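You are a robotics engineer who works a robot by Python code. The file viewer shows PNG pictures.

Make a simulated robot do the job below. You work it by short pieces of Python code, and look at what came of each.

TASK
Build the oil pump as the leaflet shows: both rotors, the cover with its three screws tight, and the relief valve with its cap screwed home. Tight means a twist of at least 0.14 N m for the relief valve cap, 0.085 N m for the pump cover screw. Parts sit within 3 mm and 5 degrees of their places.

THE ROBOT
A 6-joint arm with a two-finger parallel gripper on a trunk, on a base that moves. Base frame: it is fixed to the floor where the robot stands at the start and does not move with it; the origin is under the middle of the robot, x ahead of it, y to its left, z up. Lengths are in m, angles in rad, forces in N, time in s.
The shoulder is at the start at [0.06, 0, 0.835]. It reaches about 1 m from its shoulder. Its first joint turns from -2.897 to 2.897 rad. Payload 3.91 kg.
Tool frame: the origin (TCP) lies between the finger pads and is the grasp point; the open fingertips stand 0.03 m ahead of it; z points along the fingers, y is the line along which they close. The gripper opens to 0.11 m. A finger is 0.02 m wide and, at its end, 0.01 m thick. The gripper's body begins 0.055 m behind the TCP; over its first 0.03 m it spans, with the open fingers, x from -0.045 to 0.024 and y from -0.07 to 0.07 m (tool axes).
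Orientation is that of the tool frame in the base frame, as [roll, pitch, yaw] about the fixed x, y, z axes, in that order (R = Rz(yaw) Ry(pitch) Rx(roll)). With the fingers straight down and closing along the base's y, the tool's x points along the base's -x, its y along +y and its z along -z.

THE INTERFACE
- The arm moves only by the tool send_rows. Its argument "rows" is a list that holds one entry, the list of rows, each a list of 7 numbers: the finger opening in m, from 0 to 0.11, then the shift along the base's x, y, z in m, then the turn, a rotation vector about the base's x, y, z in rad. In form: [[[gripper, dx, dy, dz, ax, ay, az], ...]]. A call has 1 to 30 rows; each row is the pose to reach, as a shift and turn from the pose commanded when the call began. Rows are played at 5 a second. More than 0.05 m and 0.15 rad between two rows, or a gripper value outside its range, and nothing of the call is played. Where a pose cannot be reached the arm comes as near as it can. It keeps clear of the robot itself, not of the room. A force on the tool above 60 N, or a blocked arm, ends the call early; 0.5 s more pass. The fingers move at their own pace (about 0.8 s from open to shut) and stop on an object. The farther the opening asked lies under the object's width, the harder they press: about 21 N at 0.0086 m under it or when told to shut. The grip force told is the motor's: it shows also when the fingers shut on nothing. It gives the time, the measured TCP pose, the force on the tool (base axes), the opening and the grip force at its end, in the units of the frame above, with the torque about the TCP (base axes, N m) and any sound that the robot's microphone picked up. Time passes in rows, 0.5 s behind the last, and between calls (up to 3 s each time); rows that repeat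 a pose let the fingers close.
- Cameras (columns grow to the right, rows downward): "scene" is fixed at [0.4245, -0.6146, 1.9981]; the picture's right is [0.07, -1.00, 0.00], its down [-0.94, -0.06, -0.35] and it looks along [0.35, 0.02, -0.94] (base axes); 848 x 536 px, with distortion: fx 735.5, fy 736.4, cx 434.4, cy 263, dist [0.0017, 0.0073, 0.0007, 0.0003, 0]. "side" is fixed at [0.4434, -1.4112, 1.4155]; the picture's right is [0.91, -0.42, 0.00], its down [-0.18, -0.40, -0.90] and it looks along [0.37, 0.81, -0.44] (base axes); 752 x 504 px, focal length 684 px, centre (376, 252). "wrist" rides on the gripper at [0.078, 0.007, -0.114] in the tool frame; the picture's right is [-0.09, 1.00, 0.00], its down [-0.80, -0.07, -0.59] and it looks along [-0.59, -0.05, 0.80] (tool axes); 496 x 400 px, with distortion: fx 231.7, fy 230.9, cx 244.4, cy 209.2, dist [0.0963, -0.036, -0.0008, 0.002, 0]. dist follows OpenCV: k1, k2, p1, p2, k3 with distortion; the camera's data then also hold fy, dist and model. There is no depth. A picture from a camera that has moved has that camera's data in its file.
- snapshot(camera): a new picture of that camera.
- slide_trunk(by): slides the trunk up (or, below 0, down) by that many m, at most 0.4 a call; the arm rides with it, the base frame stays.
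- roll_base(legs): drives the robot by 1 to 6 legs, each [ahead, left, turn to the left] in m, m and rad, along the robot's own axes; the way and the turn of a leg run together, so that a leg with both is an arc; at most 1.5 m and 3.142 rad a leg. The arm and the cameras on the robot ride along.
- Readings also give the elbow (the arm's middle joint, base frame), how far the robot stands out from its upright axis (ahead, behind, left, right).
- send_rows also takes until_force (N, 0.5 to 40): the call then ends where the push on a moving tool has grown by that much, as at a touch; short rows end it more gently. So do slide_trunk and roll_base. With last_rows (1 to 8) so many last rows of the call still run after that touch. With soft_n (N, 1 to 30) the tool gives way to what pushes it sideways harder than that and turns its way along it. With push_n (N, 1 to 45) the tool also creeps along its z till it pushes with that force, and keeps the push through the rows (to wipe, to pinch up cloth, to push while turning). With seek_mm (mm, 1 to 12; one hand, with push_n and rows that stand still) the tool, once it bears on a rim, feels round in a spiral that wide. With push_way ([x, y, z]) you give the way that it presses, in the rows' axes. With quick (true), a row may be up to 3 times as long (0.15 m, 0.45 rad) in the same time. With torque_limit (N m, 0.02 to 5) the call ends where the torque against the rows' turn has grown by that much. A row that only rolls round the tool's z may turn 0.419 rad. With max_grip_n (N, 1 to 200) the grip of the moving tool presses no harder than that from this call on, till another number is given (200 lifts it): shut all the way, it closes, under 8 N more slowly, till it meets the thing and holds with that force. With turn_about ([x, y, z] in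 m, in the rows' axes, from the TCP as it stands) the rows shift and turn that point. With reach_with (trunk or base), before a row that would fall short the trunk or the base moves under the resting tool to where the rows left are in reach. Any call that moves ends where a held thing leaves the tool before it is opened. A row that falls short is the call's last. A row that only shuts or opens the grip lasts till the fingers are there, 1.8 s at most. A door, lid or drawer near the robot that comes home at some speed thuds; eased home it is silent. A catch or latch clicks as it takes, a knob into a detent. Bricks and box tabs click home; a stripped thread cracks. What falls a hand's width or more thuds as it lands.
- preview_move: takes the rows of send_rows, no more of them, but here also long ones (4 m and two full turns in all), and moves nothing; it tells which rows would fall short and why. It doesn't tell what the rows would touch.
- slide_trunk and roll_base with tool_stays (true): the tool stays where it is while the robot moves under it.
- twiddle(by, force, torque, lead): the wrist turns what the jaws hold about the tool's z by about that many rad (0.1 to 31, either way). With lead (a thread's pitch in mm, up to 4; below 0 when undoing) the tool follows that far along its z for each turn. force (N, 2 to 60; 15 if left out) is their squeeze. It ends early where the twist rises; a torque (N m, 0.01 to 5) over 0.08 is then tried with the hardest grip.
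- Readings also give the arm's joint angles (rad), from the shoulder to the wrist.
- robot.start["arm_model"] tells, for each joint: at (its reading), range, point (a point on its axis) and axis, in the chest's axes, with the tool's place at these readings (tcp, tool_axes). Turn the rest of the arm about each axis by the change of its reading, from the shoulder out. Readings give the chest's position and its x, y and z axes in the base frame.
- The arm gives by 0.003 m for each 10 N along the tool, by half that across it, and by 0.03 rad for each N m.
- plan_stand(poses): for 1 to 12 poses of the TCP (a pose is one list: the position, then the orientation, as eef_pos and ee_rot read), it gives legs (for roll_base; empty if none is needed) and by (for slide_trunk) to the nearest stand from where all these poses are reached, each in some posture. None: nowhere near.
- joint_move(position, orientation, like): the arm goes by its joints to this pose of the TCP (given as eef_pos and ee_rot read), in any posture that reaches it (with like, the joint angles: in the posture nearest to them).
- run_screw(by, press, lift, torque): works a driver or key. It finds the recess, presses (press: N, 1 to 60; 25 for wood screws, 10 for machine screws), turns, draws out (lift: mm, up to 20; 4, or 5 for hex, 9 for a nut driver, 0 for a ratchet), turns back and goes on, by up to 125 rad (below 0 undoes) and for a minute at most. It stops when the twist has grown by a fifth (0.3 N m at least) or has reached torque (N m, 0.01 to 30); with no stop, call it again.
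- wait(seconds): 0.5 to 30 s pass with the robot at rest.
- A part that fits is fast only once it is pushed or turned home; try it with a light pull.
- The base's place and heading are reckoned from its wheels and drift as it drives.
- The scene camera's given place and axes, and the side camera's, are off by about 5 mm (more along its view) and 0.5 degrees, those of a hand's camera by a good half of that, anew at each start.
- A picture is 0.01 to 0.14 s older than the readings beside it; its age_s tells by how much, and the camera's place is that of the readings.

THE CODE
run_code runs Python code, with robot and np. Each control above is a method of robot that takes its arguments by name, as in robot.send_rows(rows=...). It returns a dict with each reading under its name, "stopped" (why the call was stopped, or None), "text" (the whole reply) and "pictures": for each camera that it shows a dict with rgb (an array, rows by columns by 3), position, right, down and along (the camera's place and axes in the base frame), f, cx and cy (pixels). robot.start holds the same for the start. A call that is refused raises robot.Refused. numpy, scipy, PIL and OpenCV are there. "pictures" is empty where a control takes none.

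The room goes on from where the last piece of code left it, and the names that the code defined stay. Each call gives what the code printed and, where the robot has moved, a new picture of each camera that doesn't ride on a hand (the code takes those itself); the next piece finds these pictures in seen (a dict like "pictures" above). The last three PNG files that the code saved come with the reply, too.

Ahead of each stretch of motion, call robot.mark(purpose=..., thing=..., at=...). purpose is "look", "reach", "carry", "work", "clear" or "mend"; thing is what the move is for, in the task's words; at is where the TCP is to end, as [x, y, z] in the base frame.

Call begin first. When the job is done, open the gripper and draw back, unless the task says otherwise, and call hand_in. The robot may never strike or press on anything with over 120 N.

Request:
begin()

```text
The code runs in /workdir/runs/start0.
time: 0.0
eef_pos: [0.3599, -0.1893, 1.1686]
ee_rot: [3.142, 0.0, -3.141]
ft_force: [0.3, -0.4, -0.9]
torque: [-0.03, 0.02, 0.03]
grip_width: 0.1104
grip_force: 0.1
joint angles: [0.38, 0.119, 0.0, 1.014, 0.0, 2.007, -0.38]
elbow: [0.0611, -0.001, 1.2696]
trunk travel left (down, up): [-0.25, 0.29]
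robot x, y, heading: [0.0019, -0.0033, -0.003]
stands out: [0.436, 0.28, 0.28, 0.28]
chest position: [0.0007, -0.0012, 0.8341]
chest axes: [[1.0, 0.0, -0.0002], [0.0, 1.0, 0.0004], [0.0002, -0.0004, 1.0]]
at 0 s; pictures: scene, side
```

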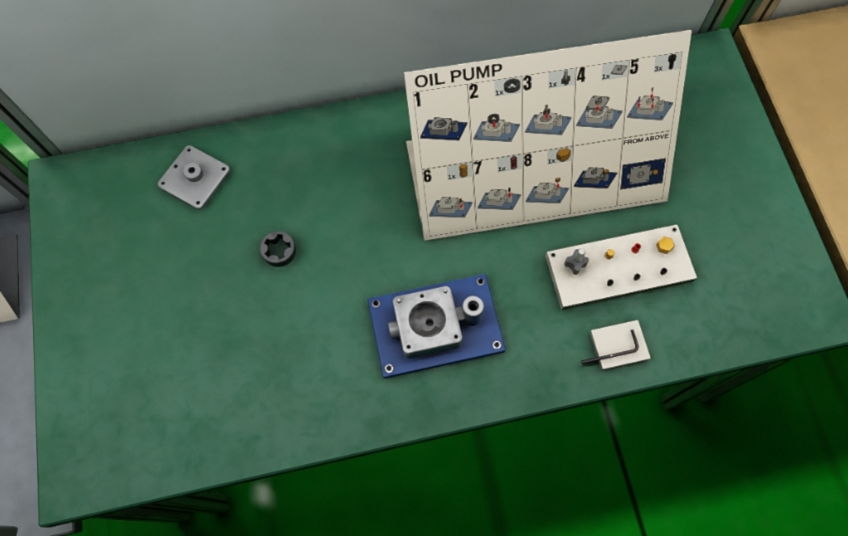

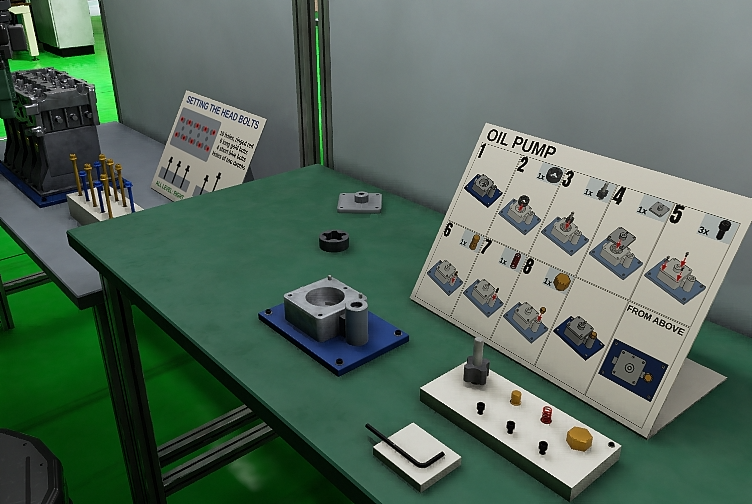

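```python
import cv2, json
from PIL import Image
s=robot.start
for k,v in s.items():
    if k not in('pictures',): print(k, v)
for k,v in s['pictures'].items():
    print(k,{a:(b if a!='rgb' else b.shape) for a,b in v.items()})
def crop(img,box,scale,name):
    x0,y0,x1,y1=box
    c=cv2.resize(img[y0:y1,x0:x1],None,fx=scale,fy=scale,interpolation=cv2.INTER_CUBIC)
    Image.fromarray(c).save(name)
crop(s['pictures']['scene']['rgb'],(395,20,705,250),5,'a.png')
crop(s['pictures']['side']['rgb'],(400,110,752,440),4,'b.png')
w=robot.snapshot(camera='wrist')
Image.fromarray(w['pictures']['wrist']['rgb']).save('c.png')
print(w['text'])
```

```text
stopped None
text time: 0.0
eef_pos: [0.3599, -0.1893, 1.1686]
ee_rot: [3.142, 0.0, -3.141]
ft_force: [0.3, -0.4, -0.9]
torque: [-0.03, 0.02, 0.03]
grip_width: 0.1104
grip_force: 0.1
joint angles: [0.38, 0.119, 0.0, 1.014, 0.0, 2.007, -0.38]
elbow: [0.0611, -0.001, 1.2696]
trunk travel left (down, up): [-0.25, 0.29]
robot x, y, heading: [0.0019, -0.0033, -0.003]
stands out: [0.436, 0.28, 0.28, 0.28]
chest position: [0.0007, -0.0012, 0.8341]
chest axes: [[1.0, 0.0, -0.0002], [0.0, 1.0, 0.0004], [0.0002, -0.0004, 1.0]]
time 0.0
eef_pos [0.3599, -0.1893, 1.1686]
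ee_rot [3.142, 0.0, -3.141]
ft_force [0.3, -0.4, -0.9]
torque [-0.03, 0.02, 0.03]
grip_width 0.1104
grip_force 0.1
joint angles [0.38, 0.119, 0.0, 1.014, 0.0, 2.007, -0.38]
elbow [0.0611, -0.001, 1.2696]
trunk travel left (down, up) [-0.25, 0.29]
robot x, y, heading [0.0019, -0.0033, -0.003]
stands out [0.436, 0.28, 0.28, 0.28]
chest position [0.0007, -0.0012, 0.8341]
chest axes [[1.0, 0.0, -0.0002], [0.0, 1.0, 0.0004], [0.0002, -0.0004, 1.0]]
arm_model {'at': [0.38048, 0.11903, 0.0, 1.01439, -0.00017, 2.008, -0.38048], 'range': [[-2.86234, 2.86234], [-1.46608, 2.05949], [0.0, 0.0], [0.03491, 2.6529], [-2.86234, 2.86234], [-2.00713, 2.00713], [-3.00197, 3.00197]], 'point': [[0.0599, 0.0003, -0.1799], [0.0598, 0.0003, 0.0001], [0.074, -0.0053, 0.1282], [0.0611, 0.0, 0.433], [0.1776, -0.0467, 0.4366], [0.3593, -0.1894, 0.5403], [0.3594, -0.1895, 0.4703]], 'axis': [[0.0002, -0.0004, -1.0], [0.3714, 0.9285, -0.0003], [0.0, 0.0, 0.0], [0.3714, 0.9285, -0.0003], [0.841, -0.3363, 0.4238], [0.3714, 0.9285, -0.0004], [0.0002, -0.0005, -1.0]], 'slides': [False, False, False, False, False, False, False], 'tcp': [0.3594, -0.1895, 0.3353], 'tool_axes': [[-1.0, 0.0, -0.0002], [0.0, 1.0, -0.0005], [0.0002, -0.0005, -1.0]]}
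scene {'position': array([ 0.4245, -0.6146,  1.9981]), 'right': array([ 0.0669, -0.9978,  0.    ]), 'down': array([-0.9357, -0.0627, -0.3472]), 'along': array([ 0.3464,  0.0232, -0.9378]), 'f': 735.5, 'cx': 434.4, 'cy': 263.0, 'fy': 736.4, 'dist': array([0.0017, 0.0073, 0.0007, 0.0003, 0.    ]), 'model': 'radial', 'age_s': 0.048, 'rgb': (536, 848, 3)}
wrist {'position': array([ 0.2817, -0.1831,  1.2832]), 'right': array([8.840e-02, 9.961e-01, 2.000e-04]), 'down': array([ 0.801 , -0.0712,  0.5944]), 'along': array([ 0.5921, -0.0524, -0.8041]), 'f': 231.7, 'cx': 244.4, 'cy': 209.2, 'fy': 230.9, 'dist': array([ 0.0963, -0.036 , -0.0008,  0.002 ,  0.    ]), 'model': 'radial', 'age_s': 0.026, 'rgb': (400, 496, 3)}
side {'position': array([ 0.4434, -1.4112,  1.4155]), 'right': array([ 0.9086, -0.4178,  0.    ]), 'down': array([-0.1847, -0.4018, -0.8969]), 'along': array([ 0.3747,  0.8149, -0.4422]), 'f': 684.5, 'cx': 376.0, 'cy': 252.0, 'age_s': 0.029, 'rgb': (504, 752, 3)}
taken
at 0 s; pictures: a.png, b.png, c.png
```

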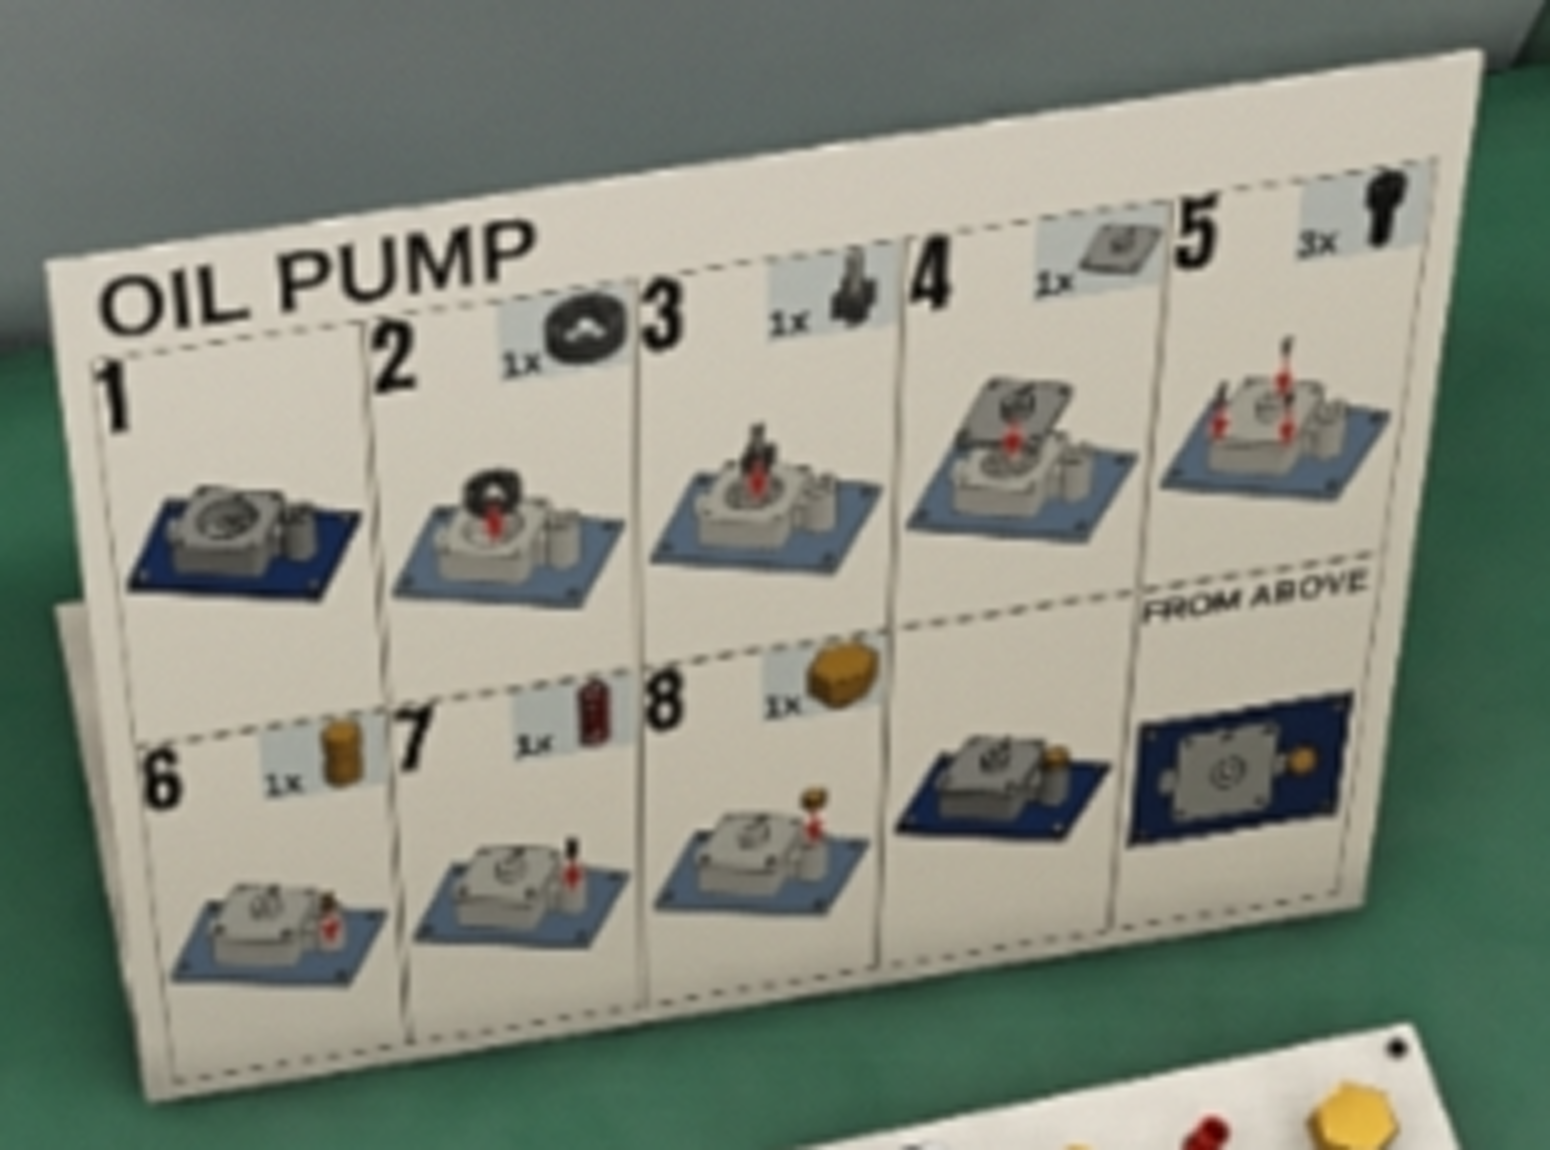

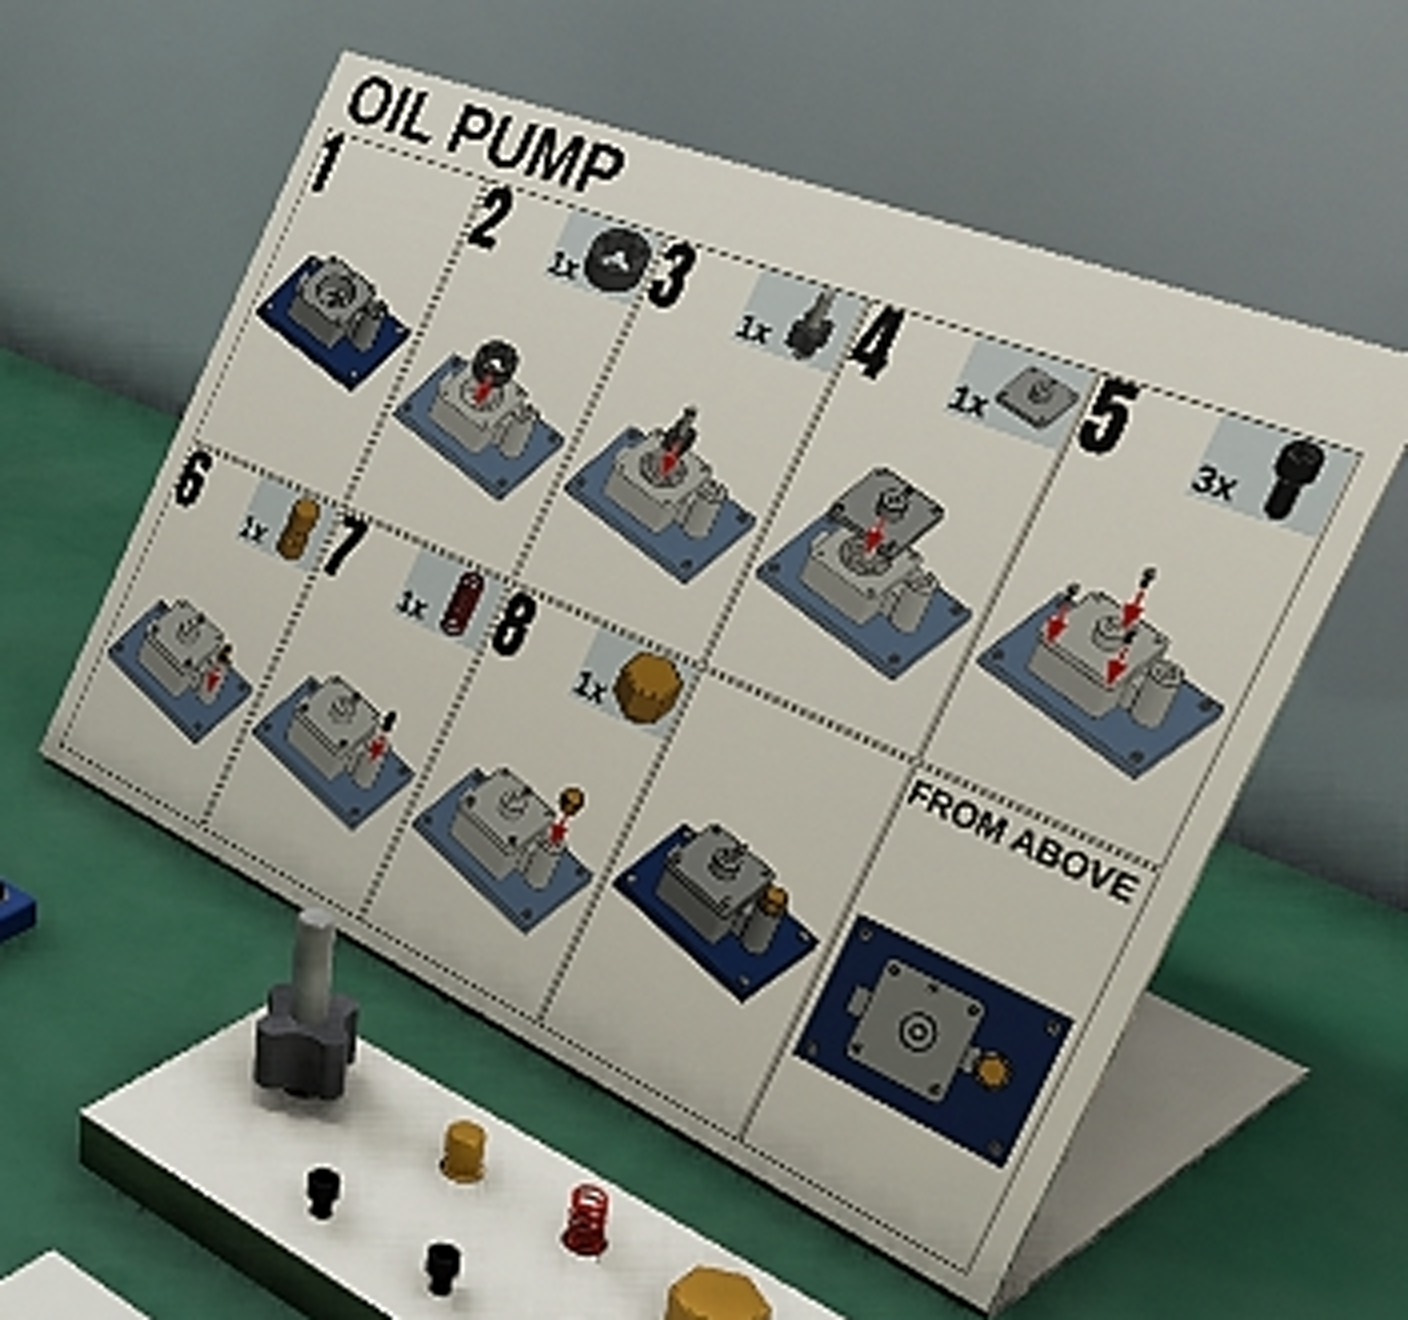

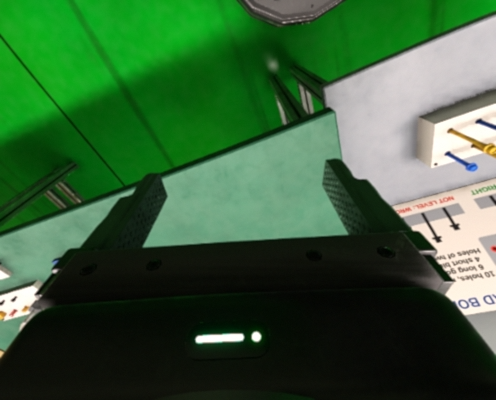

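```python
def avg(cam,n=8):
    ims=[];p=None
    for i in range(n):
        p=robot.snapshot(camera=cam)['pictures'][cam]; ims.append(p['rgb'].astype(np.float32))
    p=dict(p); p['rgb']=np.clip(np.mean(ims,0)+.5,0,255).astype(np.uint8); p['std']=np.std(ims,0).mean()
    return p
S0=avg('scene');D0=avg('side')
print(S0['std'],D0['std'])
def crop(img,box,scale,name,grid=10,gamma=1.0):
    x0,y0,x1,y1=box
    c=cv2.resize(img[y0:y1,x0:x1],None,fx=scale,fy=scale,interpolation=cv2.INTER_CUBIC)
    if gamma!=1: c=(255*(c/255.)**gamma).astype(np.uint8)
    c=np.ascontiguousarray(c)
    if grid:
        for x in range((x0//grid+1)*grid,x1,grid):
            X=int((x-x0+.5)*scale); cv2.line(c,(X,0),(X,8),(255,255,0),1); cv2.putText(c,str(x),(X-12,20),0,0.4,(255,255,0),1)
        for y in range((y0//grid+1)*grid,y1,grid):
            Y=int((y-y0+.5)*scale); cv2.line(c,(0,Y),(8,Y),(255,255,0),1); cv2.putText(c,str(y),(10,Y+4),0,0.4,(255,255,0),1)
    if name: Image.fromarray(c).save(name)
    return c
crop(S0['rgb'],(360,265,515,385),9,'a.png')
crop(D0['rgb'],(250,265,420,385),8,'b.png')
crop(S0['rgb'],(535,215,705,380),8,'c.png')
```

```text
0.6898483 0.683156
at 0 s; pictures: a.png, b.png, c.png
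```

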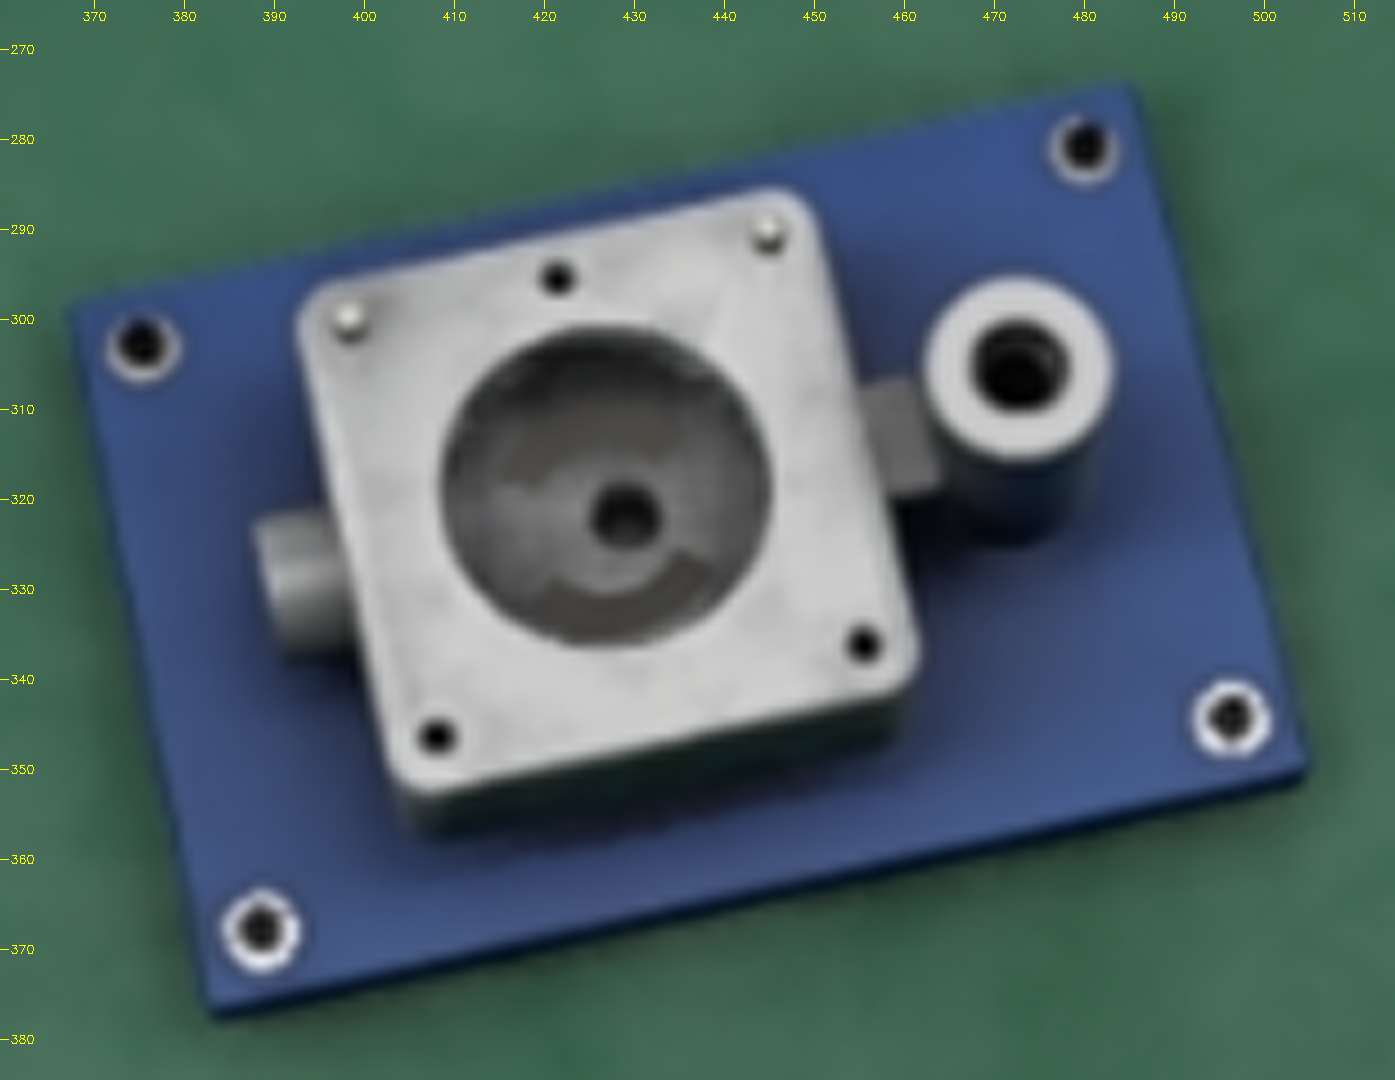

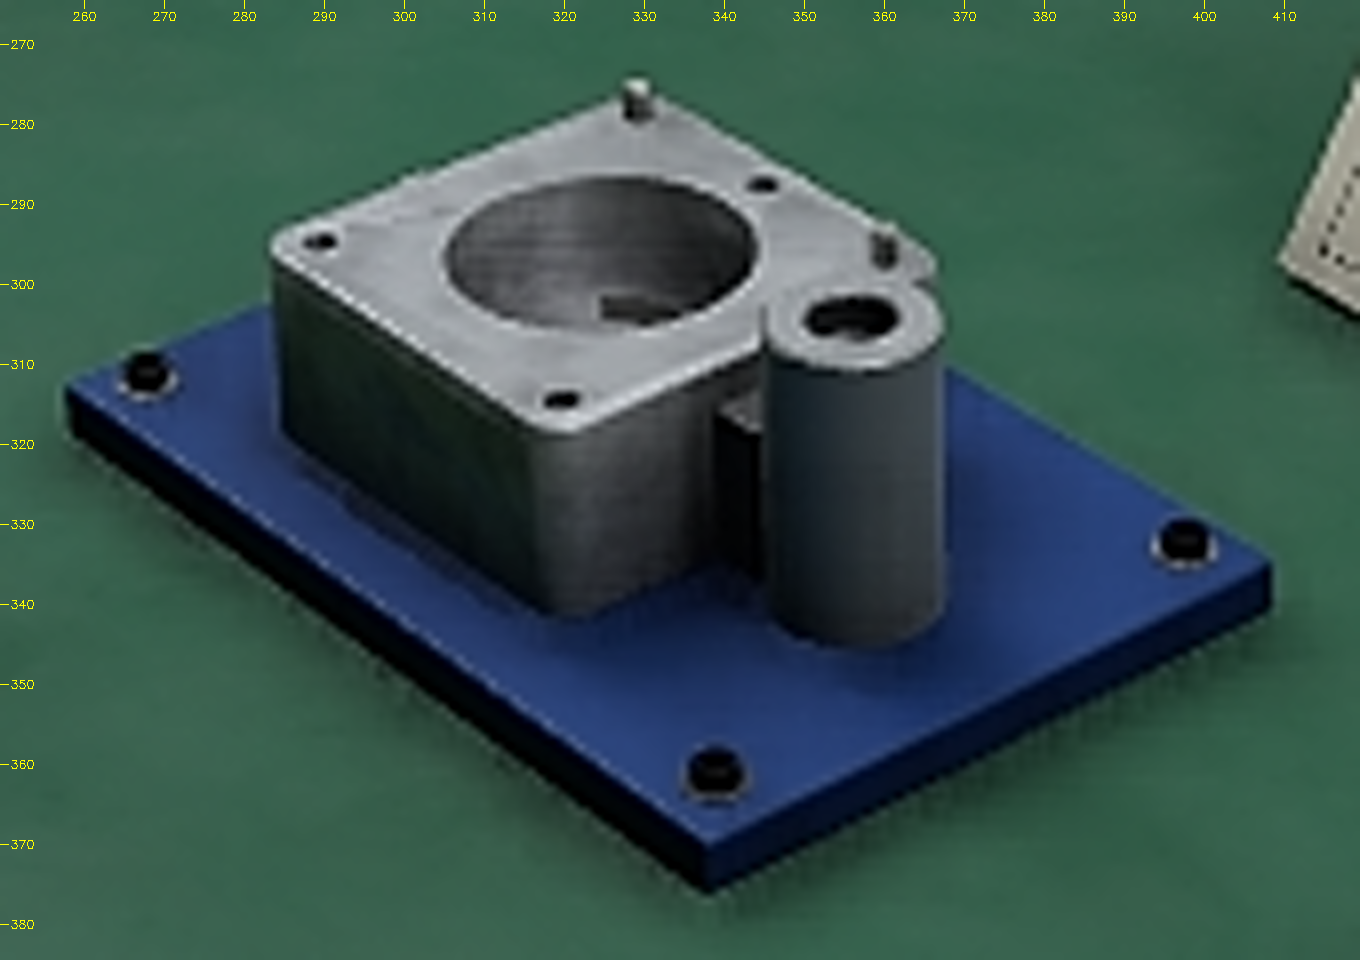

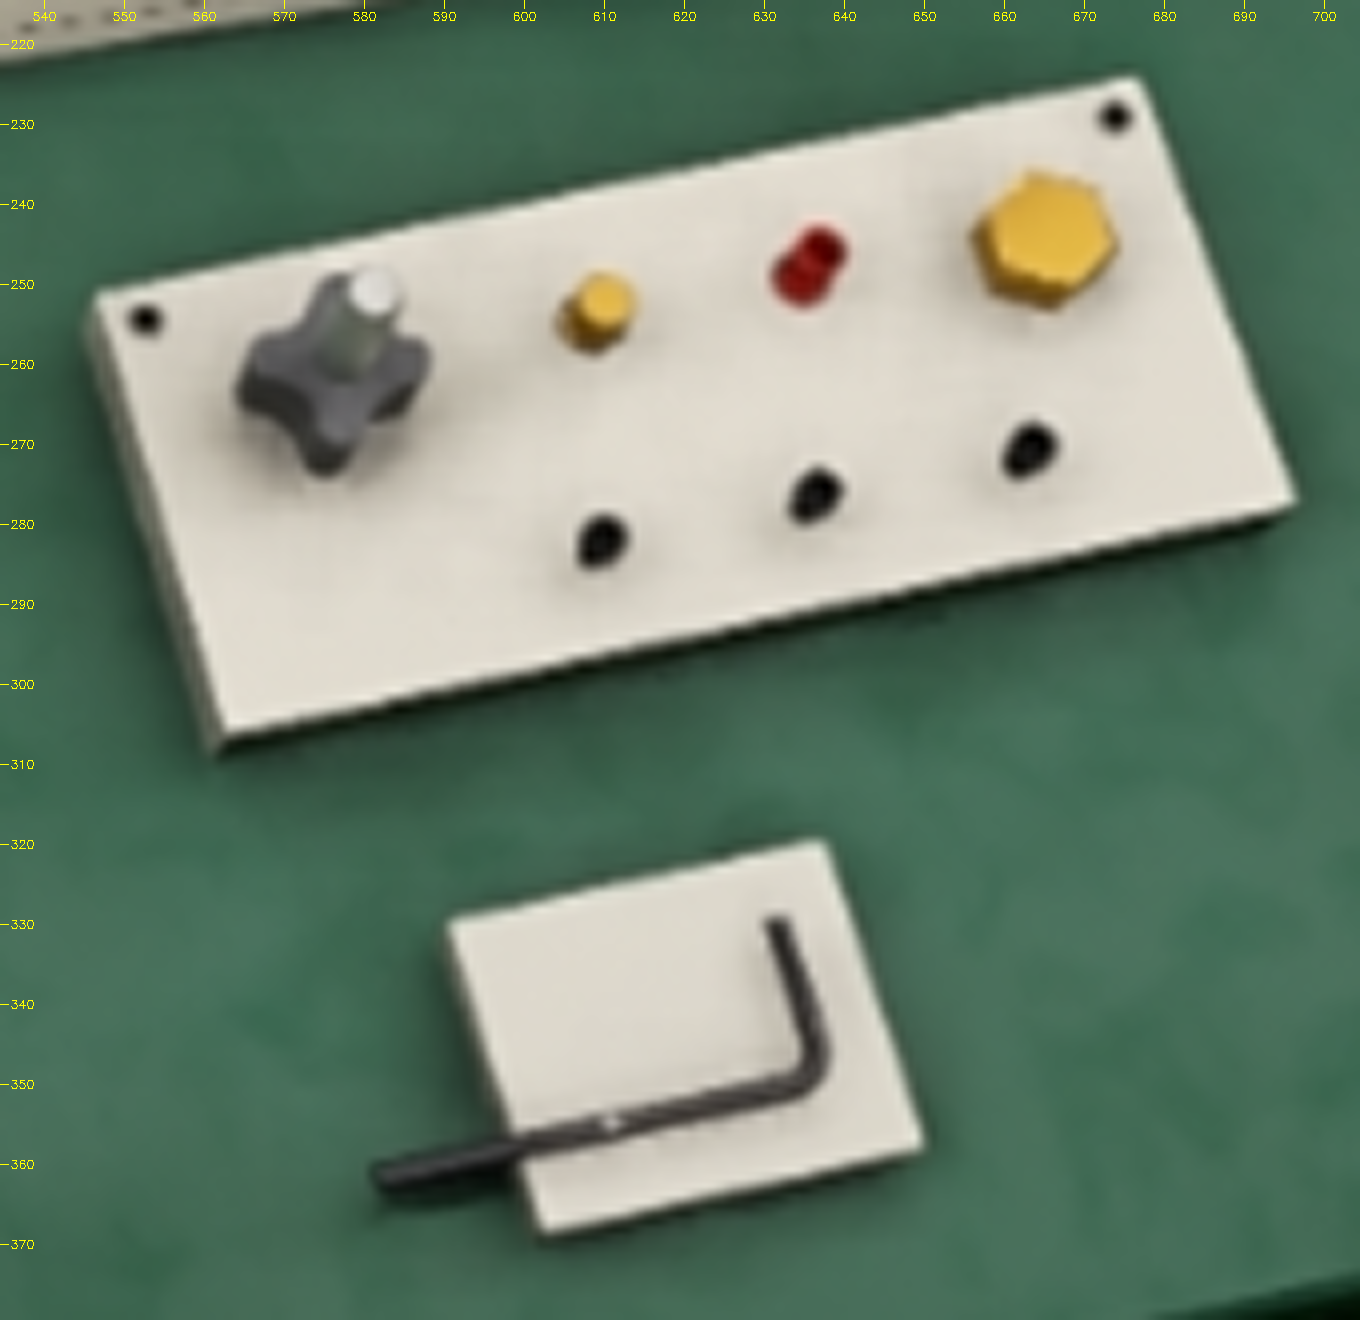

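```python
crop(S0['rgb'],(145,135,310,280),9,'a.png',gamma=.8)
crop(D0['rgb'],(305,180,395,262),12,'b.png',gamma=.8)
crop(D0['rgb'],(355,330,630,504),5,'c.png',gamma=.8)
```

```text
at 0 s; pictures: a.png, b.png, c.png
```

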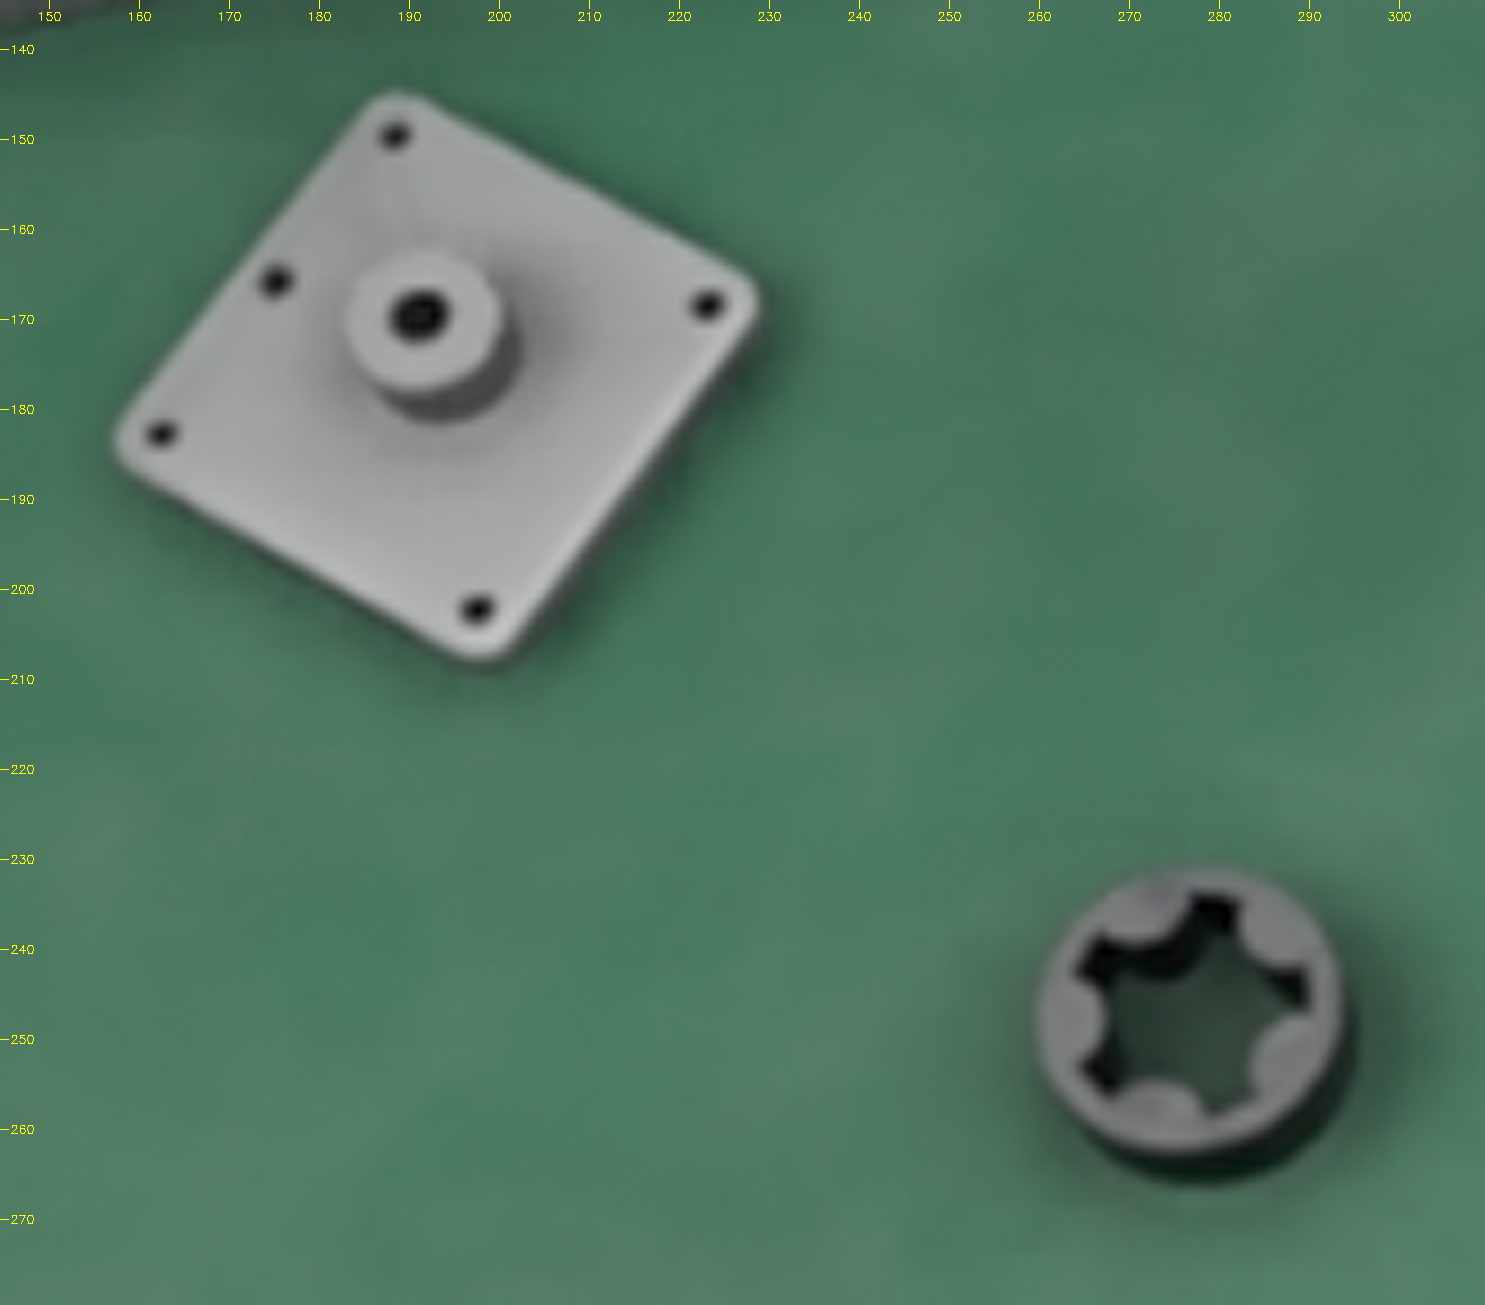

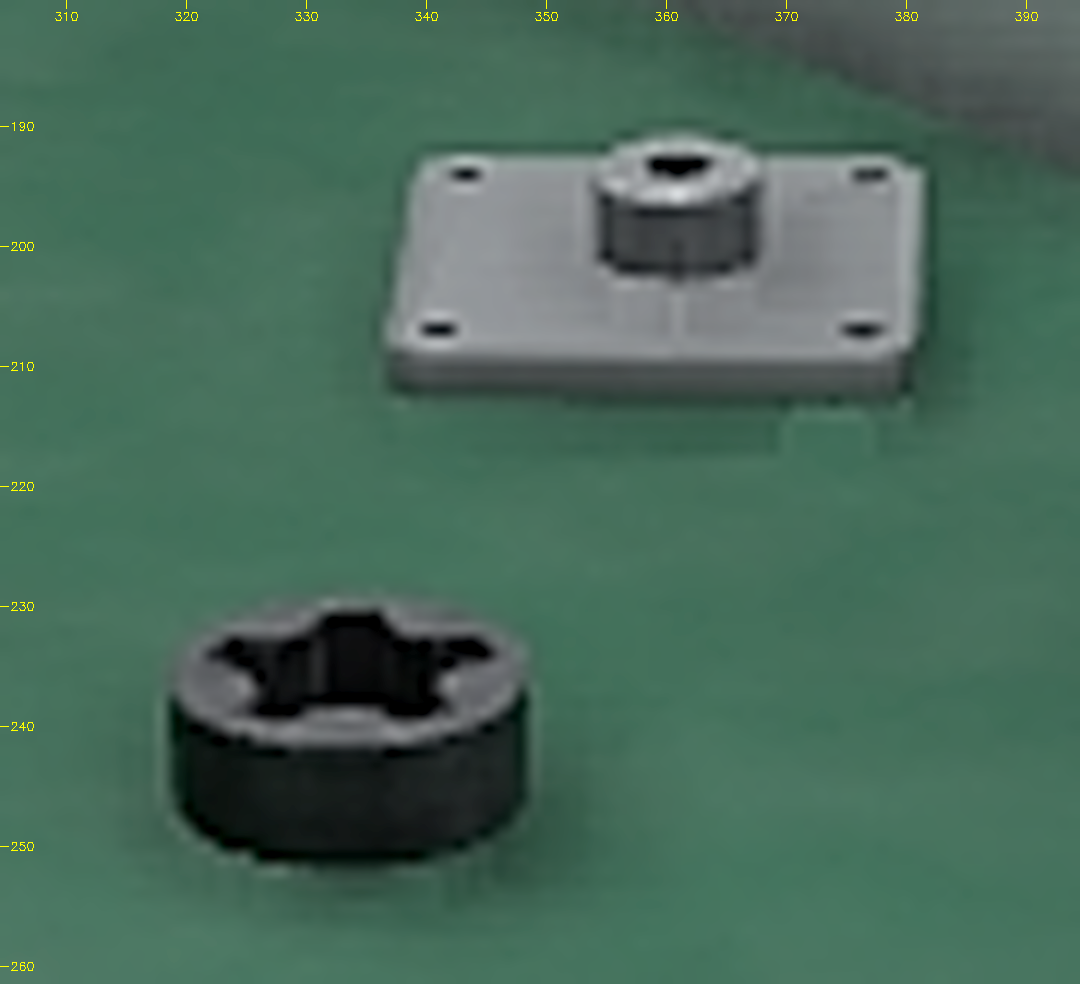

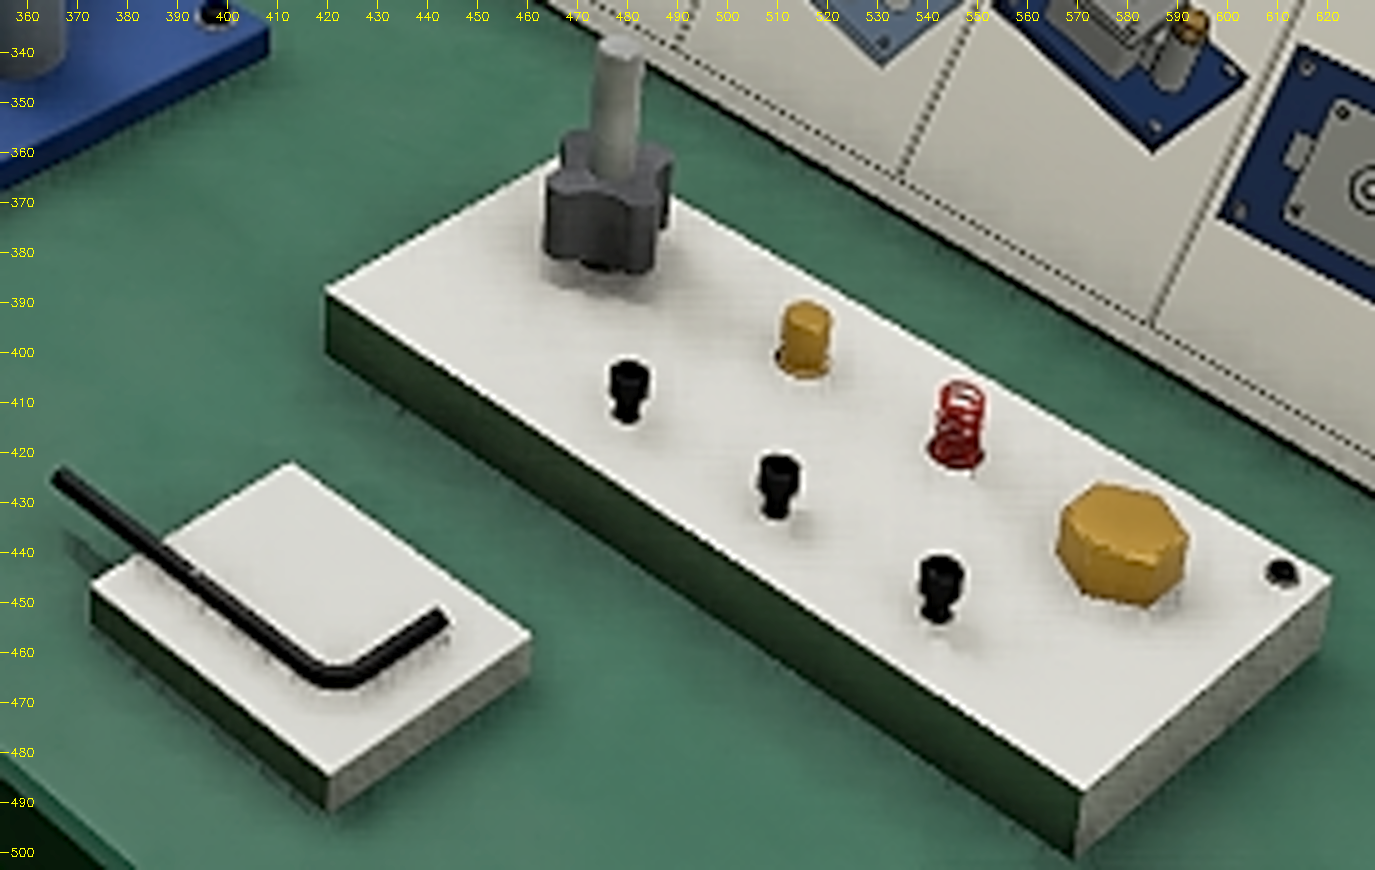

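```python
from scipy.spatial.transform import Rotation as Rot
from scipy.optimize import least_squares
np.set_printoptions(precision=4,suppress=True,linewidth=150)
def KD(p):
    K=np.array([[p['f'],0,p['cx']],[0,p.get('fy',p['f']),p['cy']],[0,0,1.]])
    return K,np.array(p.get('dist',np.zeros(5)),float)
def Rc(p):
    M=np.array([p['right'],p['down'],p['along']],float).T
    U,_,V=np.linalg.svd(M); return U@V
def ray(p,uv):
    K,D=KD(p)
    n=cv2.undistortPointsIter(np.array(uv,float).reshape(-1,1,2),K,D,None,None,(3,50,1e-10)).reshape(-1,2)
    d=np.c_[n,np.ones(len(n))]@Rc(p).T
    d/=np.linalg.norm(d,axis=1)[:,None]
    return d[0] if np.ndim(uv)==1 else d
def proj(p,P):
    K,D=KD(p)
    Q=(np.array(P,float).reshape(-1,3)-p['position'])@Rc(p)
    x=Q[:,0]/Q[:,2];y=Q[:,1]/Q[:,2];r2=x*x+y*y
    k=1+D[0]*r2+D[1]*r2**2+D[4]*r2**3
    xd=x*k+2*D[2]*x*y+D[3]*(r2+2*x*x); yd=y*k+D[2]*(r2+2*y*y)+2*D[3]*x*y
    o=np.c_[K[0,0]*xd+K[0,2],K[1,1]*yd+K[1,2]]
    return o[0] if np.ndim(P)==1 else o
def onz(p,uv,z):
    d=ray(p,uv); o=np.array(p['position'])
    return o+d*((z-o[2])/d[...,2])[...,None]
def tri(obs):
    A=np.zeros((3,3));b=np.zeros(3)
    for p,uv in obs:
        d=ray(p,uv);M=np.eye(3)-np.outer(d,d);A+=M;b+=M@p['position']
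    X=np.linalg.solve(A,b)
    return X,[np.round(proj(p,X)-uv,1) for p,uv in obs]
def U(x0,y0,s): return lambda X,Y: np.array([x0+X/s-.5,y0+Y/s-.5])
s1=U(360,265,9);d1=U(250,265,8);s2=U(535,215,8);d2=U(355,330,5);s3=U(145,135,9);d3=U(305,180,12)
C={'hA':(s1(437,736),d1(320,241)),'hB':(s1(864,644),d1(561,400)),'hC':(s1(558,278),d1(763,185)),
'dL':(s1(349,318),d1(636,85)),'dR':(s1(768,232),d1(884,230)),'valve':(s1(1019,367),d1(852,318)),'bore':(s1(606,486),d1(603,253)),
'pFL':(s1(213,1010),d1(65,388)),'pFR':(s1(1311,763),d1(708,845)),'pBR':(s1(1133,84),d1(1271,562)),
'shaft':(s2(374,291),d2(621,47)),'plunger':(s2(606,300),d2(808,313)),'spring':(s2(823,249),d2(962,393)),'cap':(s2(1051,230),d2(1124,520)),
's1':(s2(606,537),d2(629,371)),'s2':(s2(820,491),d2(779,465)),'s3':(s2(1035,446),d2(942,568)),
'tFL':(s2(224,735),d2(326,290)),'tFR':(s2(1298,501),d2(1084,791)),'tBR':(s2(1138,75),d2(1332,578)),'tbolt':(s2(1115,116),d2(1282,570)),
'kBL':(s2(448,921),d2(292,462)),'kBR':(s2(824,838),d2(532,634)),'kFR':(s2(925,1147),d2(330,774)),'kFL':(s2(544,1234),d2(90,584)),
'keylong':(s2(374,1175),d2(57,474)),'keyshort':(s2(776,917),d2(444,615)),
'cboss':(s3(423,318),d3(678,169)),'c1':(s3(162,434),d3(465,174)),'c2':(s3(395,135),d3(870,175)),'c3':(s3(708,305),d3(861,330)),'c4':(s3(477,609),d3(438,329)),
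'ring':(s3(1189,1008),d3(351,671))}
P0={}
for k,(a,b) in C.items():
    X,r=tri([(S0,a),(D0,b)]);P0[k]=X;print(k,X,r)
```

```text
hA [ 0.6924 -0.5572  0.9104] [array([ 0.4, -1.7]), array([-1.7,  0.6])]
hB [ 0.7133 -0.6281  0.91  ] [array([ 0.4, -1.8]), array([-1.9,  0.7])]
hC [ 0.7747 -0.5718  0.9102] [array([ 0.5, -1.9]), array([-1.9,  0.7])]
dL [ 0.7628 -0.5369  0.9173] [array([ 0.5, -1.9]), array([-1.8,  0.7])]
dR [ 0.7837 -0.6076  0.9167] [array([ 0.6, -2.1]), array([-2.1,  0.8])]
valve [ 0.7588 -0.6515  0.9278] [array([ 0.6, -2. ]), array([-2.2,  0.8])]
bore [ 0.7383 -0.5827  0.9099] [array([ 0.5, -1.9]), array([-1.9,  0.7])]
pFL [ 0.6516 -0.5203  0.8688] [array([ 0.3, -1.5]), array([-1.5,  0.5])]
pFR [ 0.7081 -0.7076  0.8687] [array([ 0.4, -1.8]), array([-2. ,  0.7])]
pBR [ 0.8317 -0.6715  0.8694] [array([ 0.6, -1.9]), array([-2.1,  0.9])]
shaft [ 0.854  -0.8144  0.9415] [array([ 0.9, -2.5]), array([-3. ,  1.3])]
plunger [ 0.8754 -0.8705  0.8921] [array([ 1. , -2.5]), array([-3.3,  1.4])]
spring [ 0.8881 -0.9137  0.8952] [array([ 1.1, -2.5]), array([-3.5,  1.5])]
cap [ 0.897  -0.9611  0.8913] [array([ 1.2, -2.5]), array([-3.7,  1.5])]
s1 [ 0.825  -0.8697  0.8909] [array([ 0.9, -2.5]), array([-3.2,  1.3])]
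s2 [ 0.8379 -0.9127  0.8907] [array([ 1. , -2.6]), array([-3.6,  1.5])]
s3 [ 0.8507 -0.9561  0.8906] [array([ 1.1, -2.7]), array([-3.9,  1.6])]
tFL [ 0.783  -0.7961  0.8771] [array([ 0.7, -2.4]), array([-2.9,  1.2])]
tFR [ 0.8468 -1.0123  0.8778] [array([ 1. , -2.4]), array([-3.8,  1.5])]
tBR [ 0.9384 -0.9847  0.8782] [array([ 1.2, -2.4]), array([-3.7,  1.5])]
tbolt [ 0.9284 -0.9792  0.8797] [array([ 1.2, -2.5]), array([-3.8,  1.6])]
kBL [ 0.75   -0.8419  0.8686] [array([ 0.6, -2.3]), array([-2.9,  1.2])]
kBR [ 0.7718 -0.9166  0.8693] [array([ 0.7, -2.2]), array([-3.1,  1.3])]
kFR [ 0.7108 -0.9345  0.8688] [array([ 0.6, -2.5]), array([-3.5,  1.4])]
kFL [ 0.6885 -0.8599  0.8687] [array([ 0.5, -2.4]), array([-3.2,  1.2])]
keylong [ 0.6962 -0.8261  0.8723] [array([ 0.4, -1.9]), array([-2.4,  0.9])]
keyshort [ 0.7546 -0.906   0.8723] [array([ 0.8, -2.6]), array([-3.5,  1.4])]
cboss [ 0.9789 -0.1653  0.8841] [array([ 0.4, -1.3]), array([-1. ,  0.4])]
c1 [ 0.959  -0.1139  0.8682] [array([ 0.4, -1.3]), array([-1. ,  0.4])]
c2 [ 1.0251 -0.1465  0.8688] [array([ 0.4, -1.2]), array([-0.9,  0.4])]
c3 [ 0.9926 -0.213   0.869 ] [array([ 0.4, -1.3]), array([-1. ,  0.4])]
c4 [ 0.9269 -0.18    0.8682] [array([ 0.4, -1.3]), array([-1. ,  0.4])]
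ring [ 0.8522 -0.3278  0.8793] [array([ 0.5, -1.7]), array([-1.4,  0.5])]
at 0 s; pictures: none, as the robot has not moved
```

```python
def adj(p,x):
    q=dict(p);M=Rot.from_rotvec(x[3:6]).as_matrix()@Rc(p)
    q['position']=np.array(p['position'])+x[:3];q['right'],q['down'],q['along']=M.T
    return q
keys=[k for k in C if not k.startswith('key')]
def res(x):
    a=adj(S0,x[:6]);b=adj(D0,x[6:12]);X=x[12:].reshape(-1,3)
    r=[(proj(a,X)-np.array([C[k][0] for k in keys])).ravel()/.2,(proj(b,X)-np.array([C[k][1] for k in keys])).ravel()/.2]
    r+=[x[:3]/.005,x[3:6]/.006,x[6:9]/.005,x[9:12]/.006]
    Z=dict(zip(keys,X[:,2]))
    for g in (['hA','hB','hC','bore'],['pFL','pFR','pBR'],['tFL','tFR','tBR'],['kBL','kBR','kFR','kFL'],['c1','c2','c3','c4']):
        z=np.array([Z[k] for k in g]); r.append((z-z.mean())/.0003)
    return np.concatenate(r)
o=least_squares(res,np.r_[np.zeros(12),np.array([P0[k] for k in keys]).ravel()])
print(o.x[:12],o.cost)
S1=adj(S0,o.x[:6]);D1=adj(D0,o.x[6:12])
P1={}
for k,(a,b) in C.items():
    X,r=tri([(S1,a),(D1,b)]);P1[k]=X;print(k,X,r)
zt=tri([(S1,(27.5,160)),(D1,(312,163))]);print('table BL',zt)
print('table FL',tri([(S1,(39.5,526)),(D1,(66,231))]))
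print('leaf TL',tri([(S1,(404,71.5)),(D1,(485.5,122.5))]))
print('leaf BL',tri([(S1,(424,239.5)),(D1,(410,297))]))
print('leaf BR',tri([(S1,(667,200.5)),(D1,(646.5,438))]))
print('edge',onz(S1,np.array([(39.5,526),(848,343)]),.86))
print('legs',onz(S1,np.array([(225,515),(668,405)]),0))
```

```text
[ 0.0019 -0.0036  0.0048  0.0028 -0.0006  0.0034 -0.0019  0.0036 -0.0048  0.0033  0.0004 -0.0014] 16.57441117221428
hA [ 0.6931 -0.5562  0.911 ] [array([-0.,  0.]), array([ 0., -0.])]
hB [ 0.714  -0.6272  0.9107] [array([-0. ,  0.1]), array([ 0.2, -0.1])]
hC [ 0.7755 -0.5704  0.9106] [array([-0.,  0.]), array([ 0., -0.])]
dL [ 0.7636 -0.5355  0.9176] [array([ 0., -0.]), array([-0.,  0.])]
dR [ 0.7844 -0.6062  0.9171] [array([ 0. , -0.1]), array([-0.1,  0. ])]
valve [ 0.7595 -0.6503  0.9283] [array([-0.,  0.]), array([ 0., -0.])]
bore [ 0.739  -0.5815  0.9104] [array([ 0., -0.]), array([-0.,  0.])]
pFL [ 0.6522 -0.5193  0.8696] [array([-0. ,  0.1]), array([ 0.1, -0. ])]
pFR [ 0.7087 -0.7067  0.8698] [array([-0.1,  0.2]), array([ 0.3, -0.1])]
pBR [ 0.8324 -0.6699  0.8698] [array([-0. ,  0.1]), array([ 0.1, -0. ])]
shaft [ 0.8549 -0.8129  0.9416] [array([ 0. , -0.1]), array([-0.1,  0. ])]
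plunger [ 0.8762 -0.8687  0.8923] [array([ 0.1, -0.1]), array([-0.2,  0.1])]
spring [ 0.889  -0.9119  0.8953] [array([ 0., -0.]), array([-0.,  0.])]
cap [ 0.8979 -0.9592  0.8913] [array([-0.,  0.]), array([ 0., -0.])]
s1 [ 0.8257 -0.8682  0.8914] [array([ 0. , -0.1]), array([-0.1,  0. ])]
s2 [ 0.8386 -0.9111  0.8912] [array([ 0. , -0.1]), array([-0.1,  0.1])]
s3 [ 0.8513 -0.9544  0.8909] [array([ 0.1, -0.2]), array([-0.2,  0.1])]
tFL [ 0.7836 -0.7949  0.8778] [array([ 0.1, -0.2]), array([-0.2,  0.1])]
tFR [ 0.8474 -1.0104  0.8783] [array([-0.1,  0.2]), array([ 0.3, -0.1])]
tBR [ 0.9395 -0.9825  0.878 ] [array([-0.1,  0.1]), array([ 0.2, -0.1])]
tbolt [ 0.9295 -0.977   0.8795] [array([ 0., -0.]), array([-0.,  0.])]
kBL [ 0.7505 -0.8408  0.8697] [array([ 0., -0.]), array([-0.,  0.])]
kBR [ 0.7723 -0.9153  0.8703] [array([-0.1,  0.2]), array([ 0.3, -0.1])]
kFR [ 0.7112 -0.9335  0.8704] [array([ 0., -0.]), array([-0.,  0.])]
kFL [ 0.6889 -0.8591  0.8702] [array([ 0. , -0.2]), array([-0.2,  0.1])]
keylong [ 0.6966 -0.8253  0.8736] [array([-0.1,  0.3]), array([ 0.4, -0.2])]
keyshort [ 0.755  -0.9048  0.8735] [array([ 0. , -0.2]), array([-0.2,  0.1])]
cboss [ 0.9807 -0.1609  0.8839] [array([ 0., -0.]), array([-0.,  0.])]
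c1 [ 0.9608 -0.1093  0.868 ] [array([ 0. , -0.1]), array([-0.1,  0. ])]
c2 [ 1.0271 -0.1418  0.8685] [array([-0. ,  0.1]), array([ 0., -0.])]
c3 [ 0.9944 -0.2088  0.8688] [array([-0. ,  0.1]), array([ 0.1, -0. ])]
c4 [ 0.9284 -0.176   0.8681] [array([ 0., -0.]), array([-0.,  0.])]
ring [ 0.8534 -0.3249  0.8793] [array([ 0.1, -0.2]), array([-0.2,  0.1])]
table BL (array([0.984 , 0.1371, 0.8625]), [array([-1. ,  3.4]), array([ 2.3, -0.9])])
table FL (array([ 0.4009, -0.0356,  0.8562]), [array([ 0.1, -0.2]), array([-0.2,  0. ])])
leaf TL (array([ 1.0351, -0.5294,  1.1234]), [array([-0.3,  0.7]), array([ 0.6, -0.4])])
leaf BL (array([ 0.8887, -0.5651,  0.864 ]), [array([ 0.1, -0.2]), array([-0.2,  0.1])])
leaf BR (array([ 0.9896, -0.9732,  0.8621]), [array([ 0. , -0.1]), array([-0.1,  0.1])])
edge [[ 0.4007 -0.0375  0.86  ]
 [ 0.76   -1.2499  0.86  ]]
legs [[ 0.4402 -0.0705  0.    ]
 [ 0.8031 -1.2198  0.    ]]
at 0 s; pictures: none, as the robot has not moved
```

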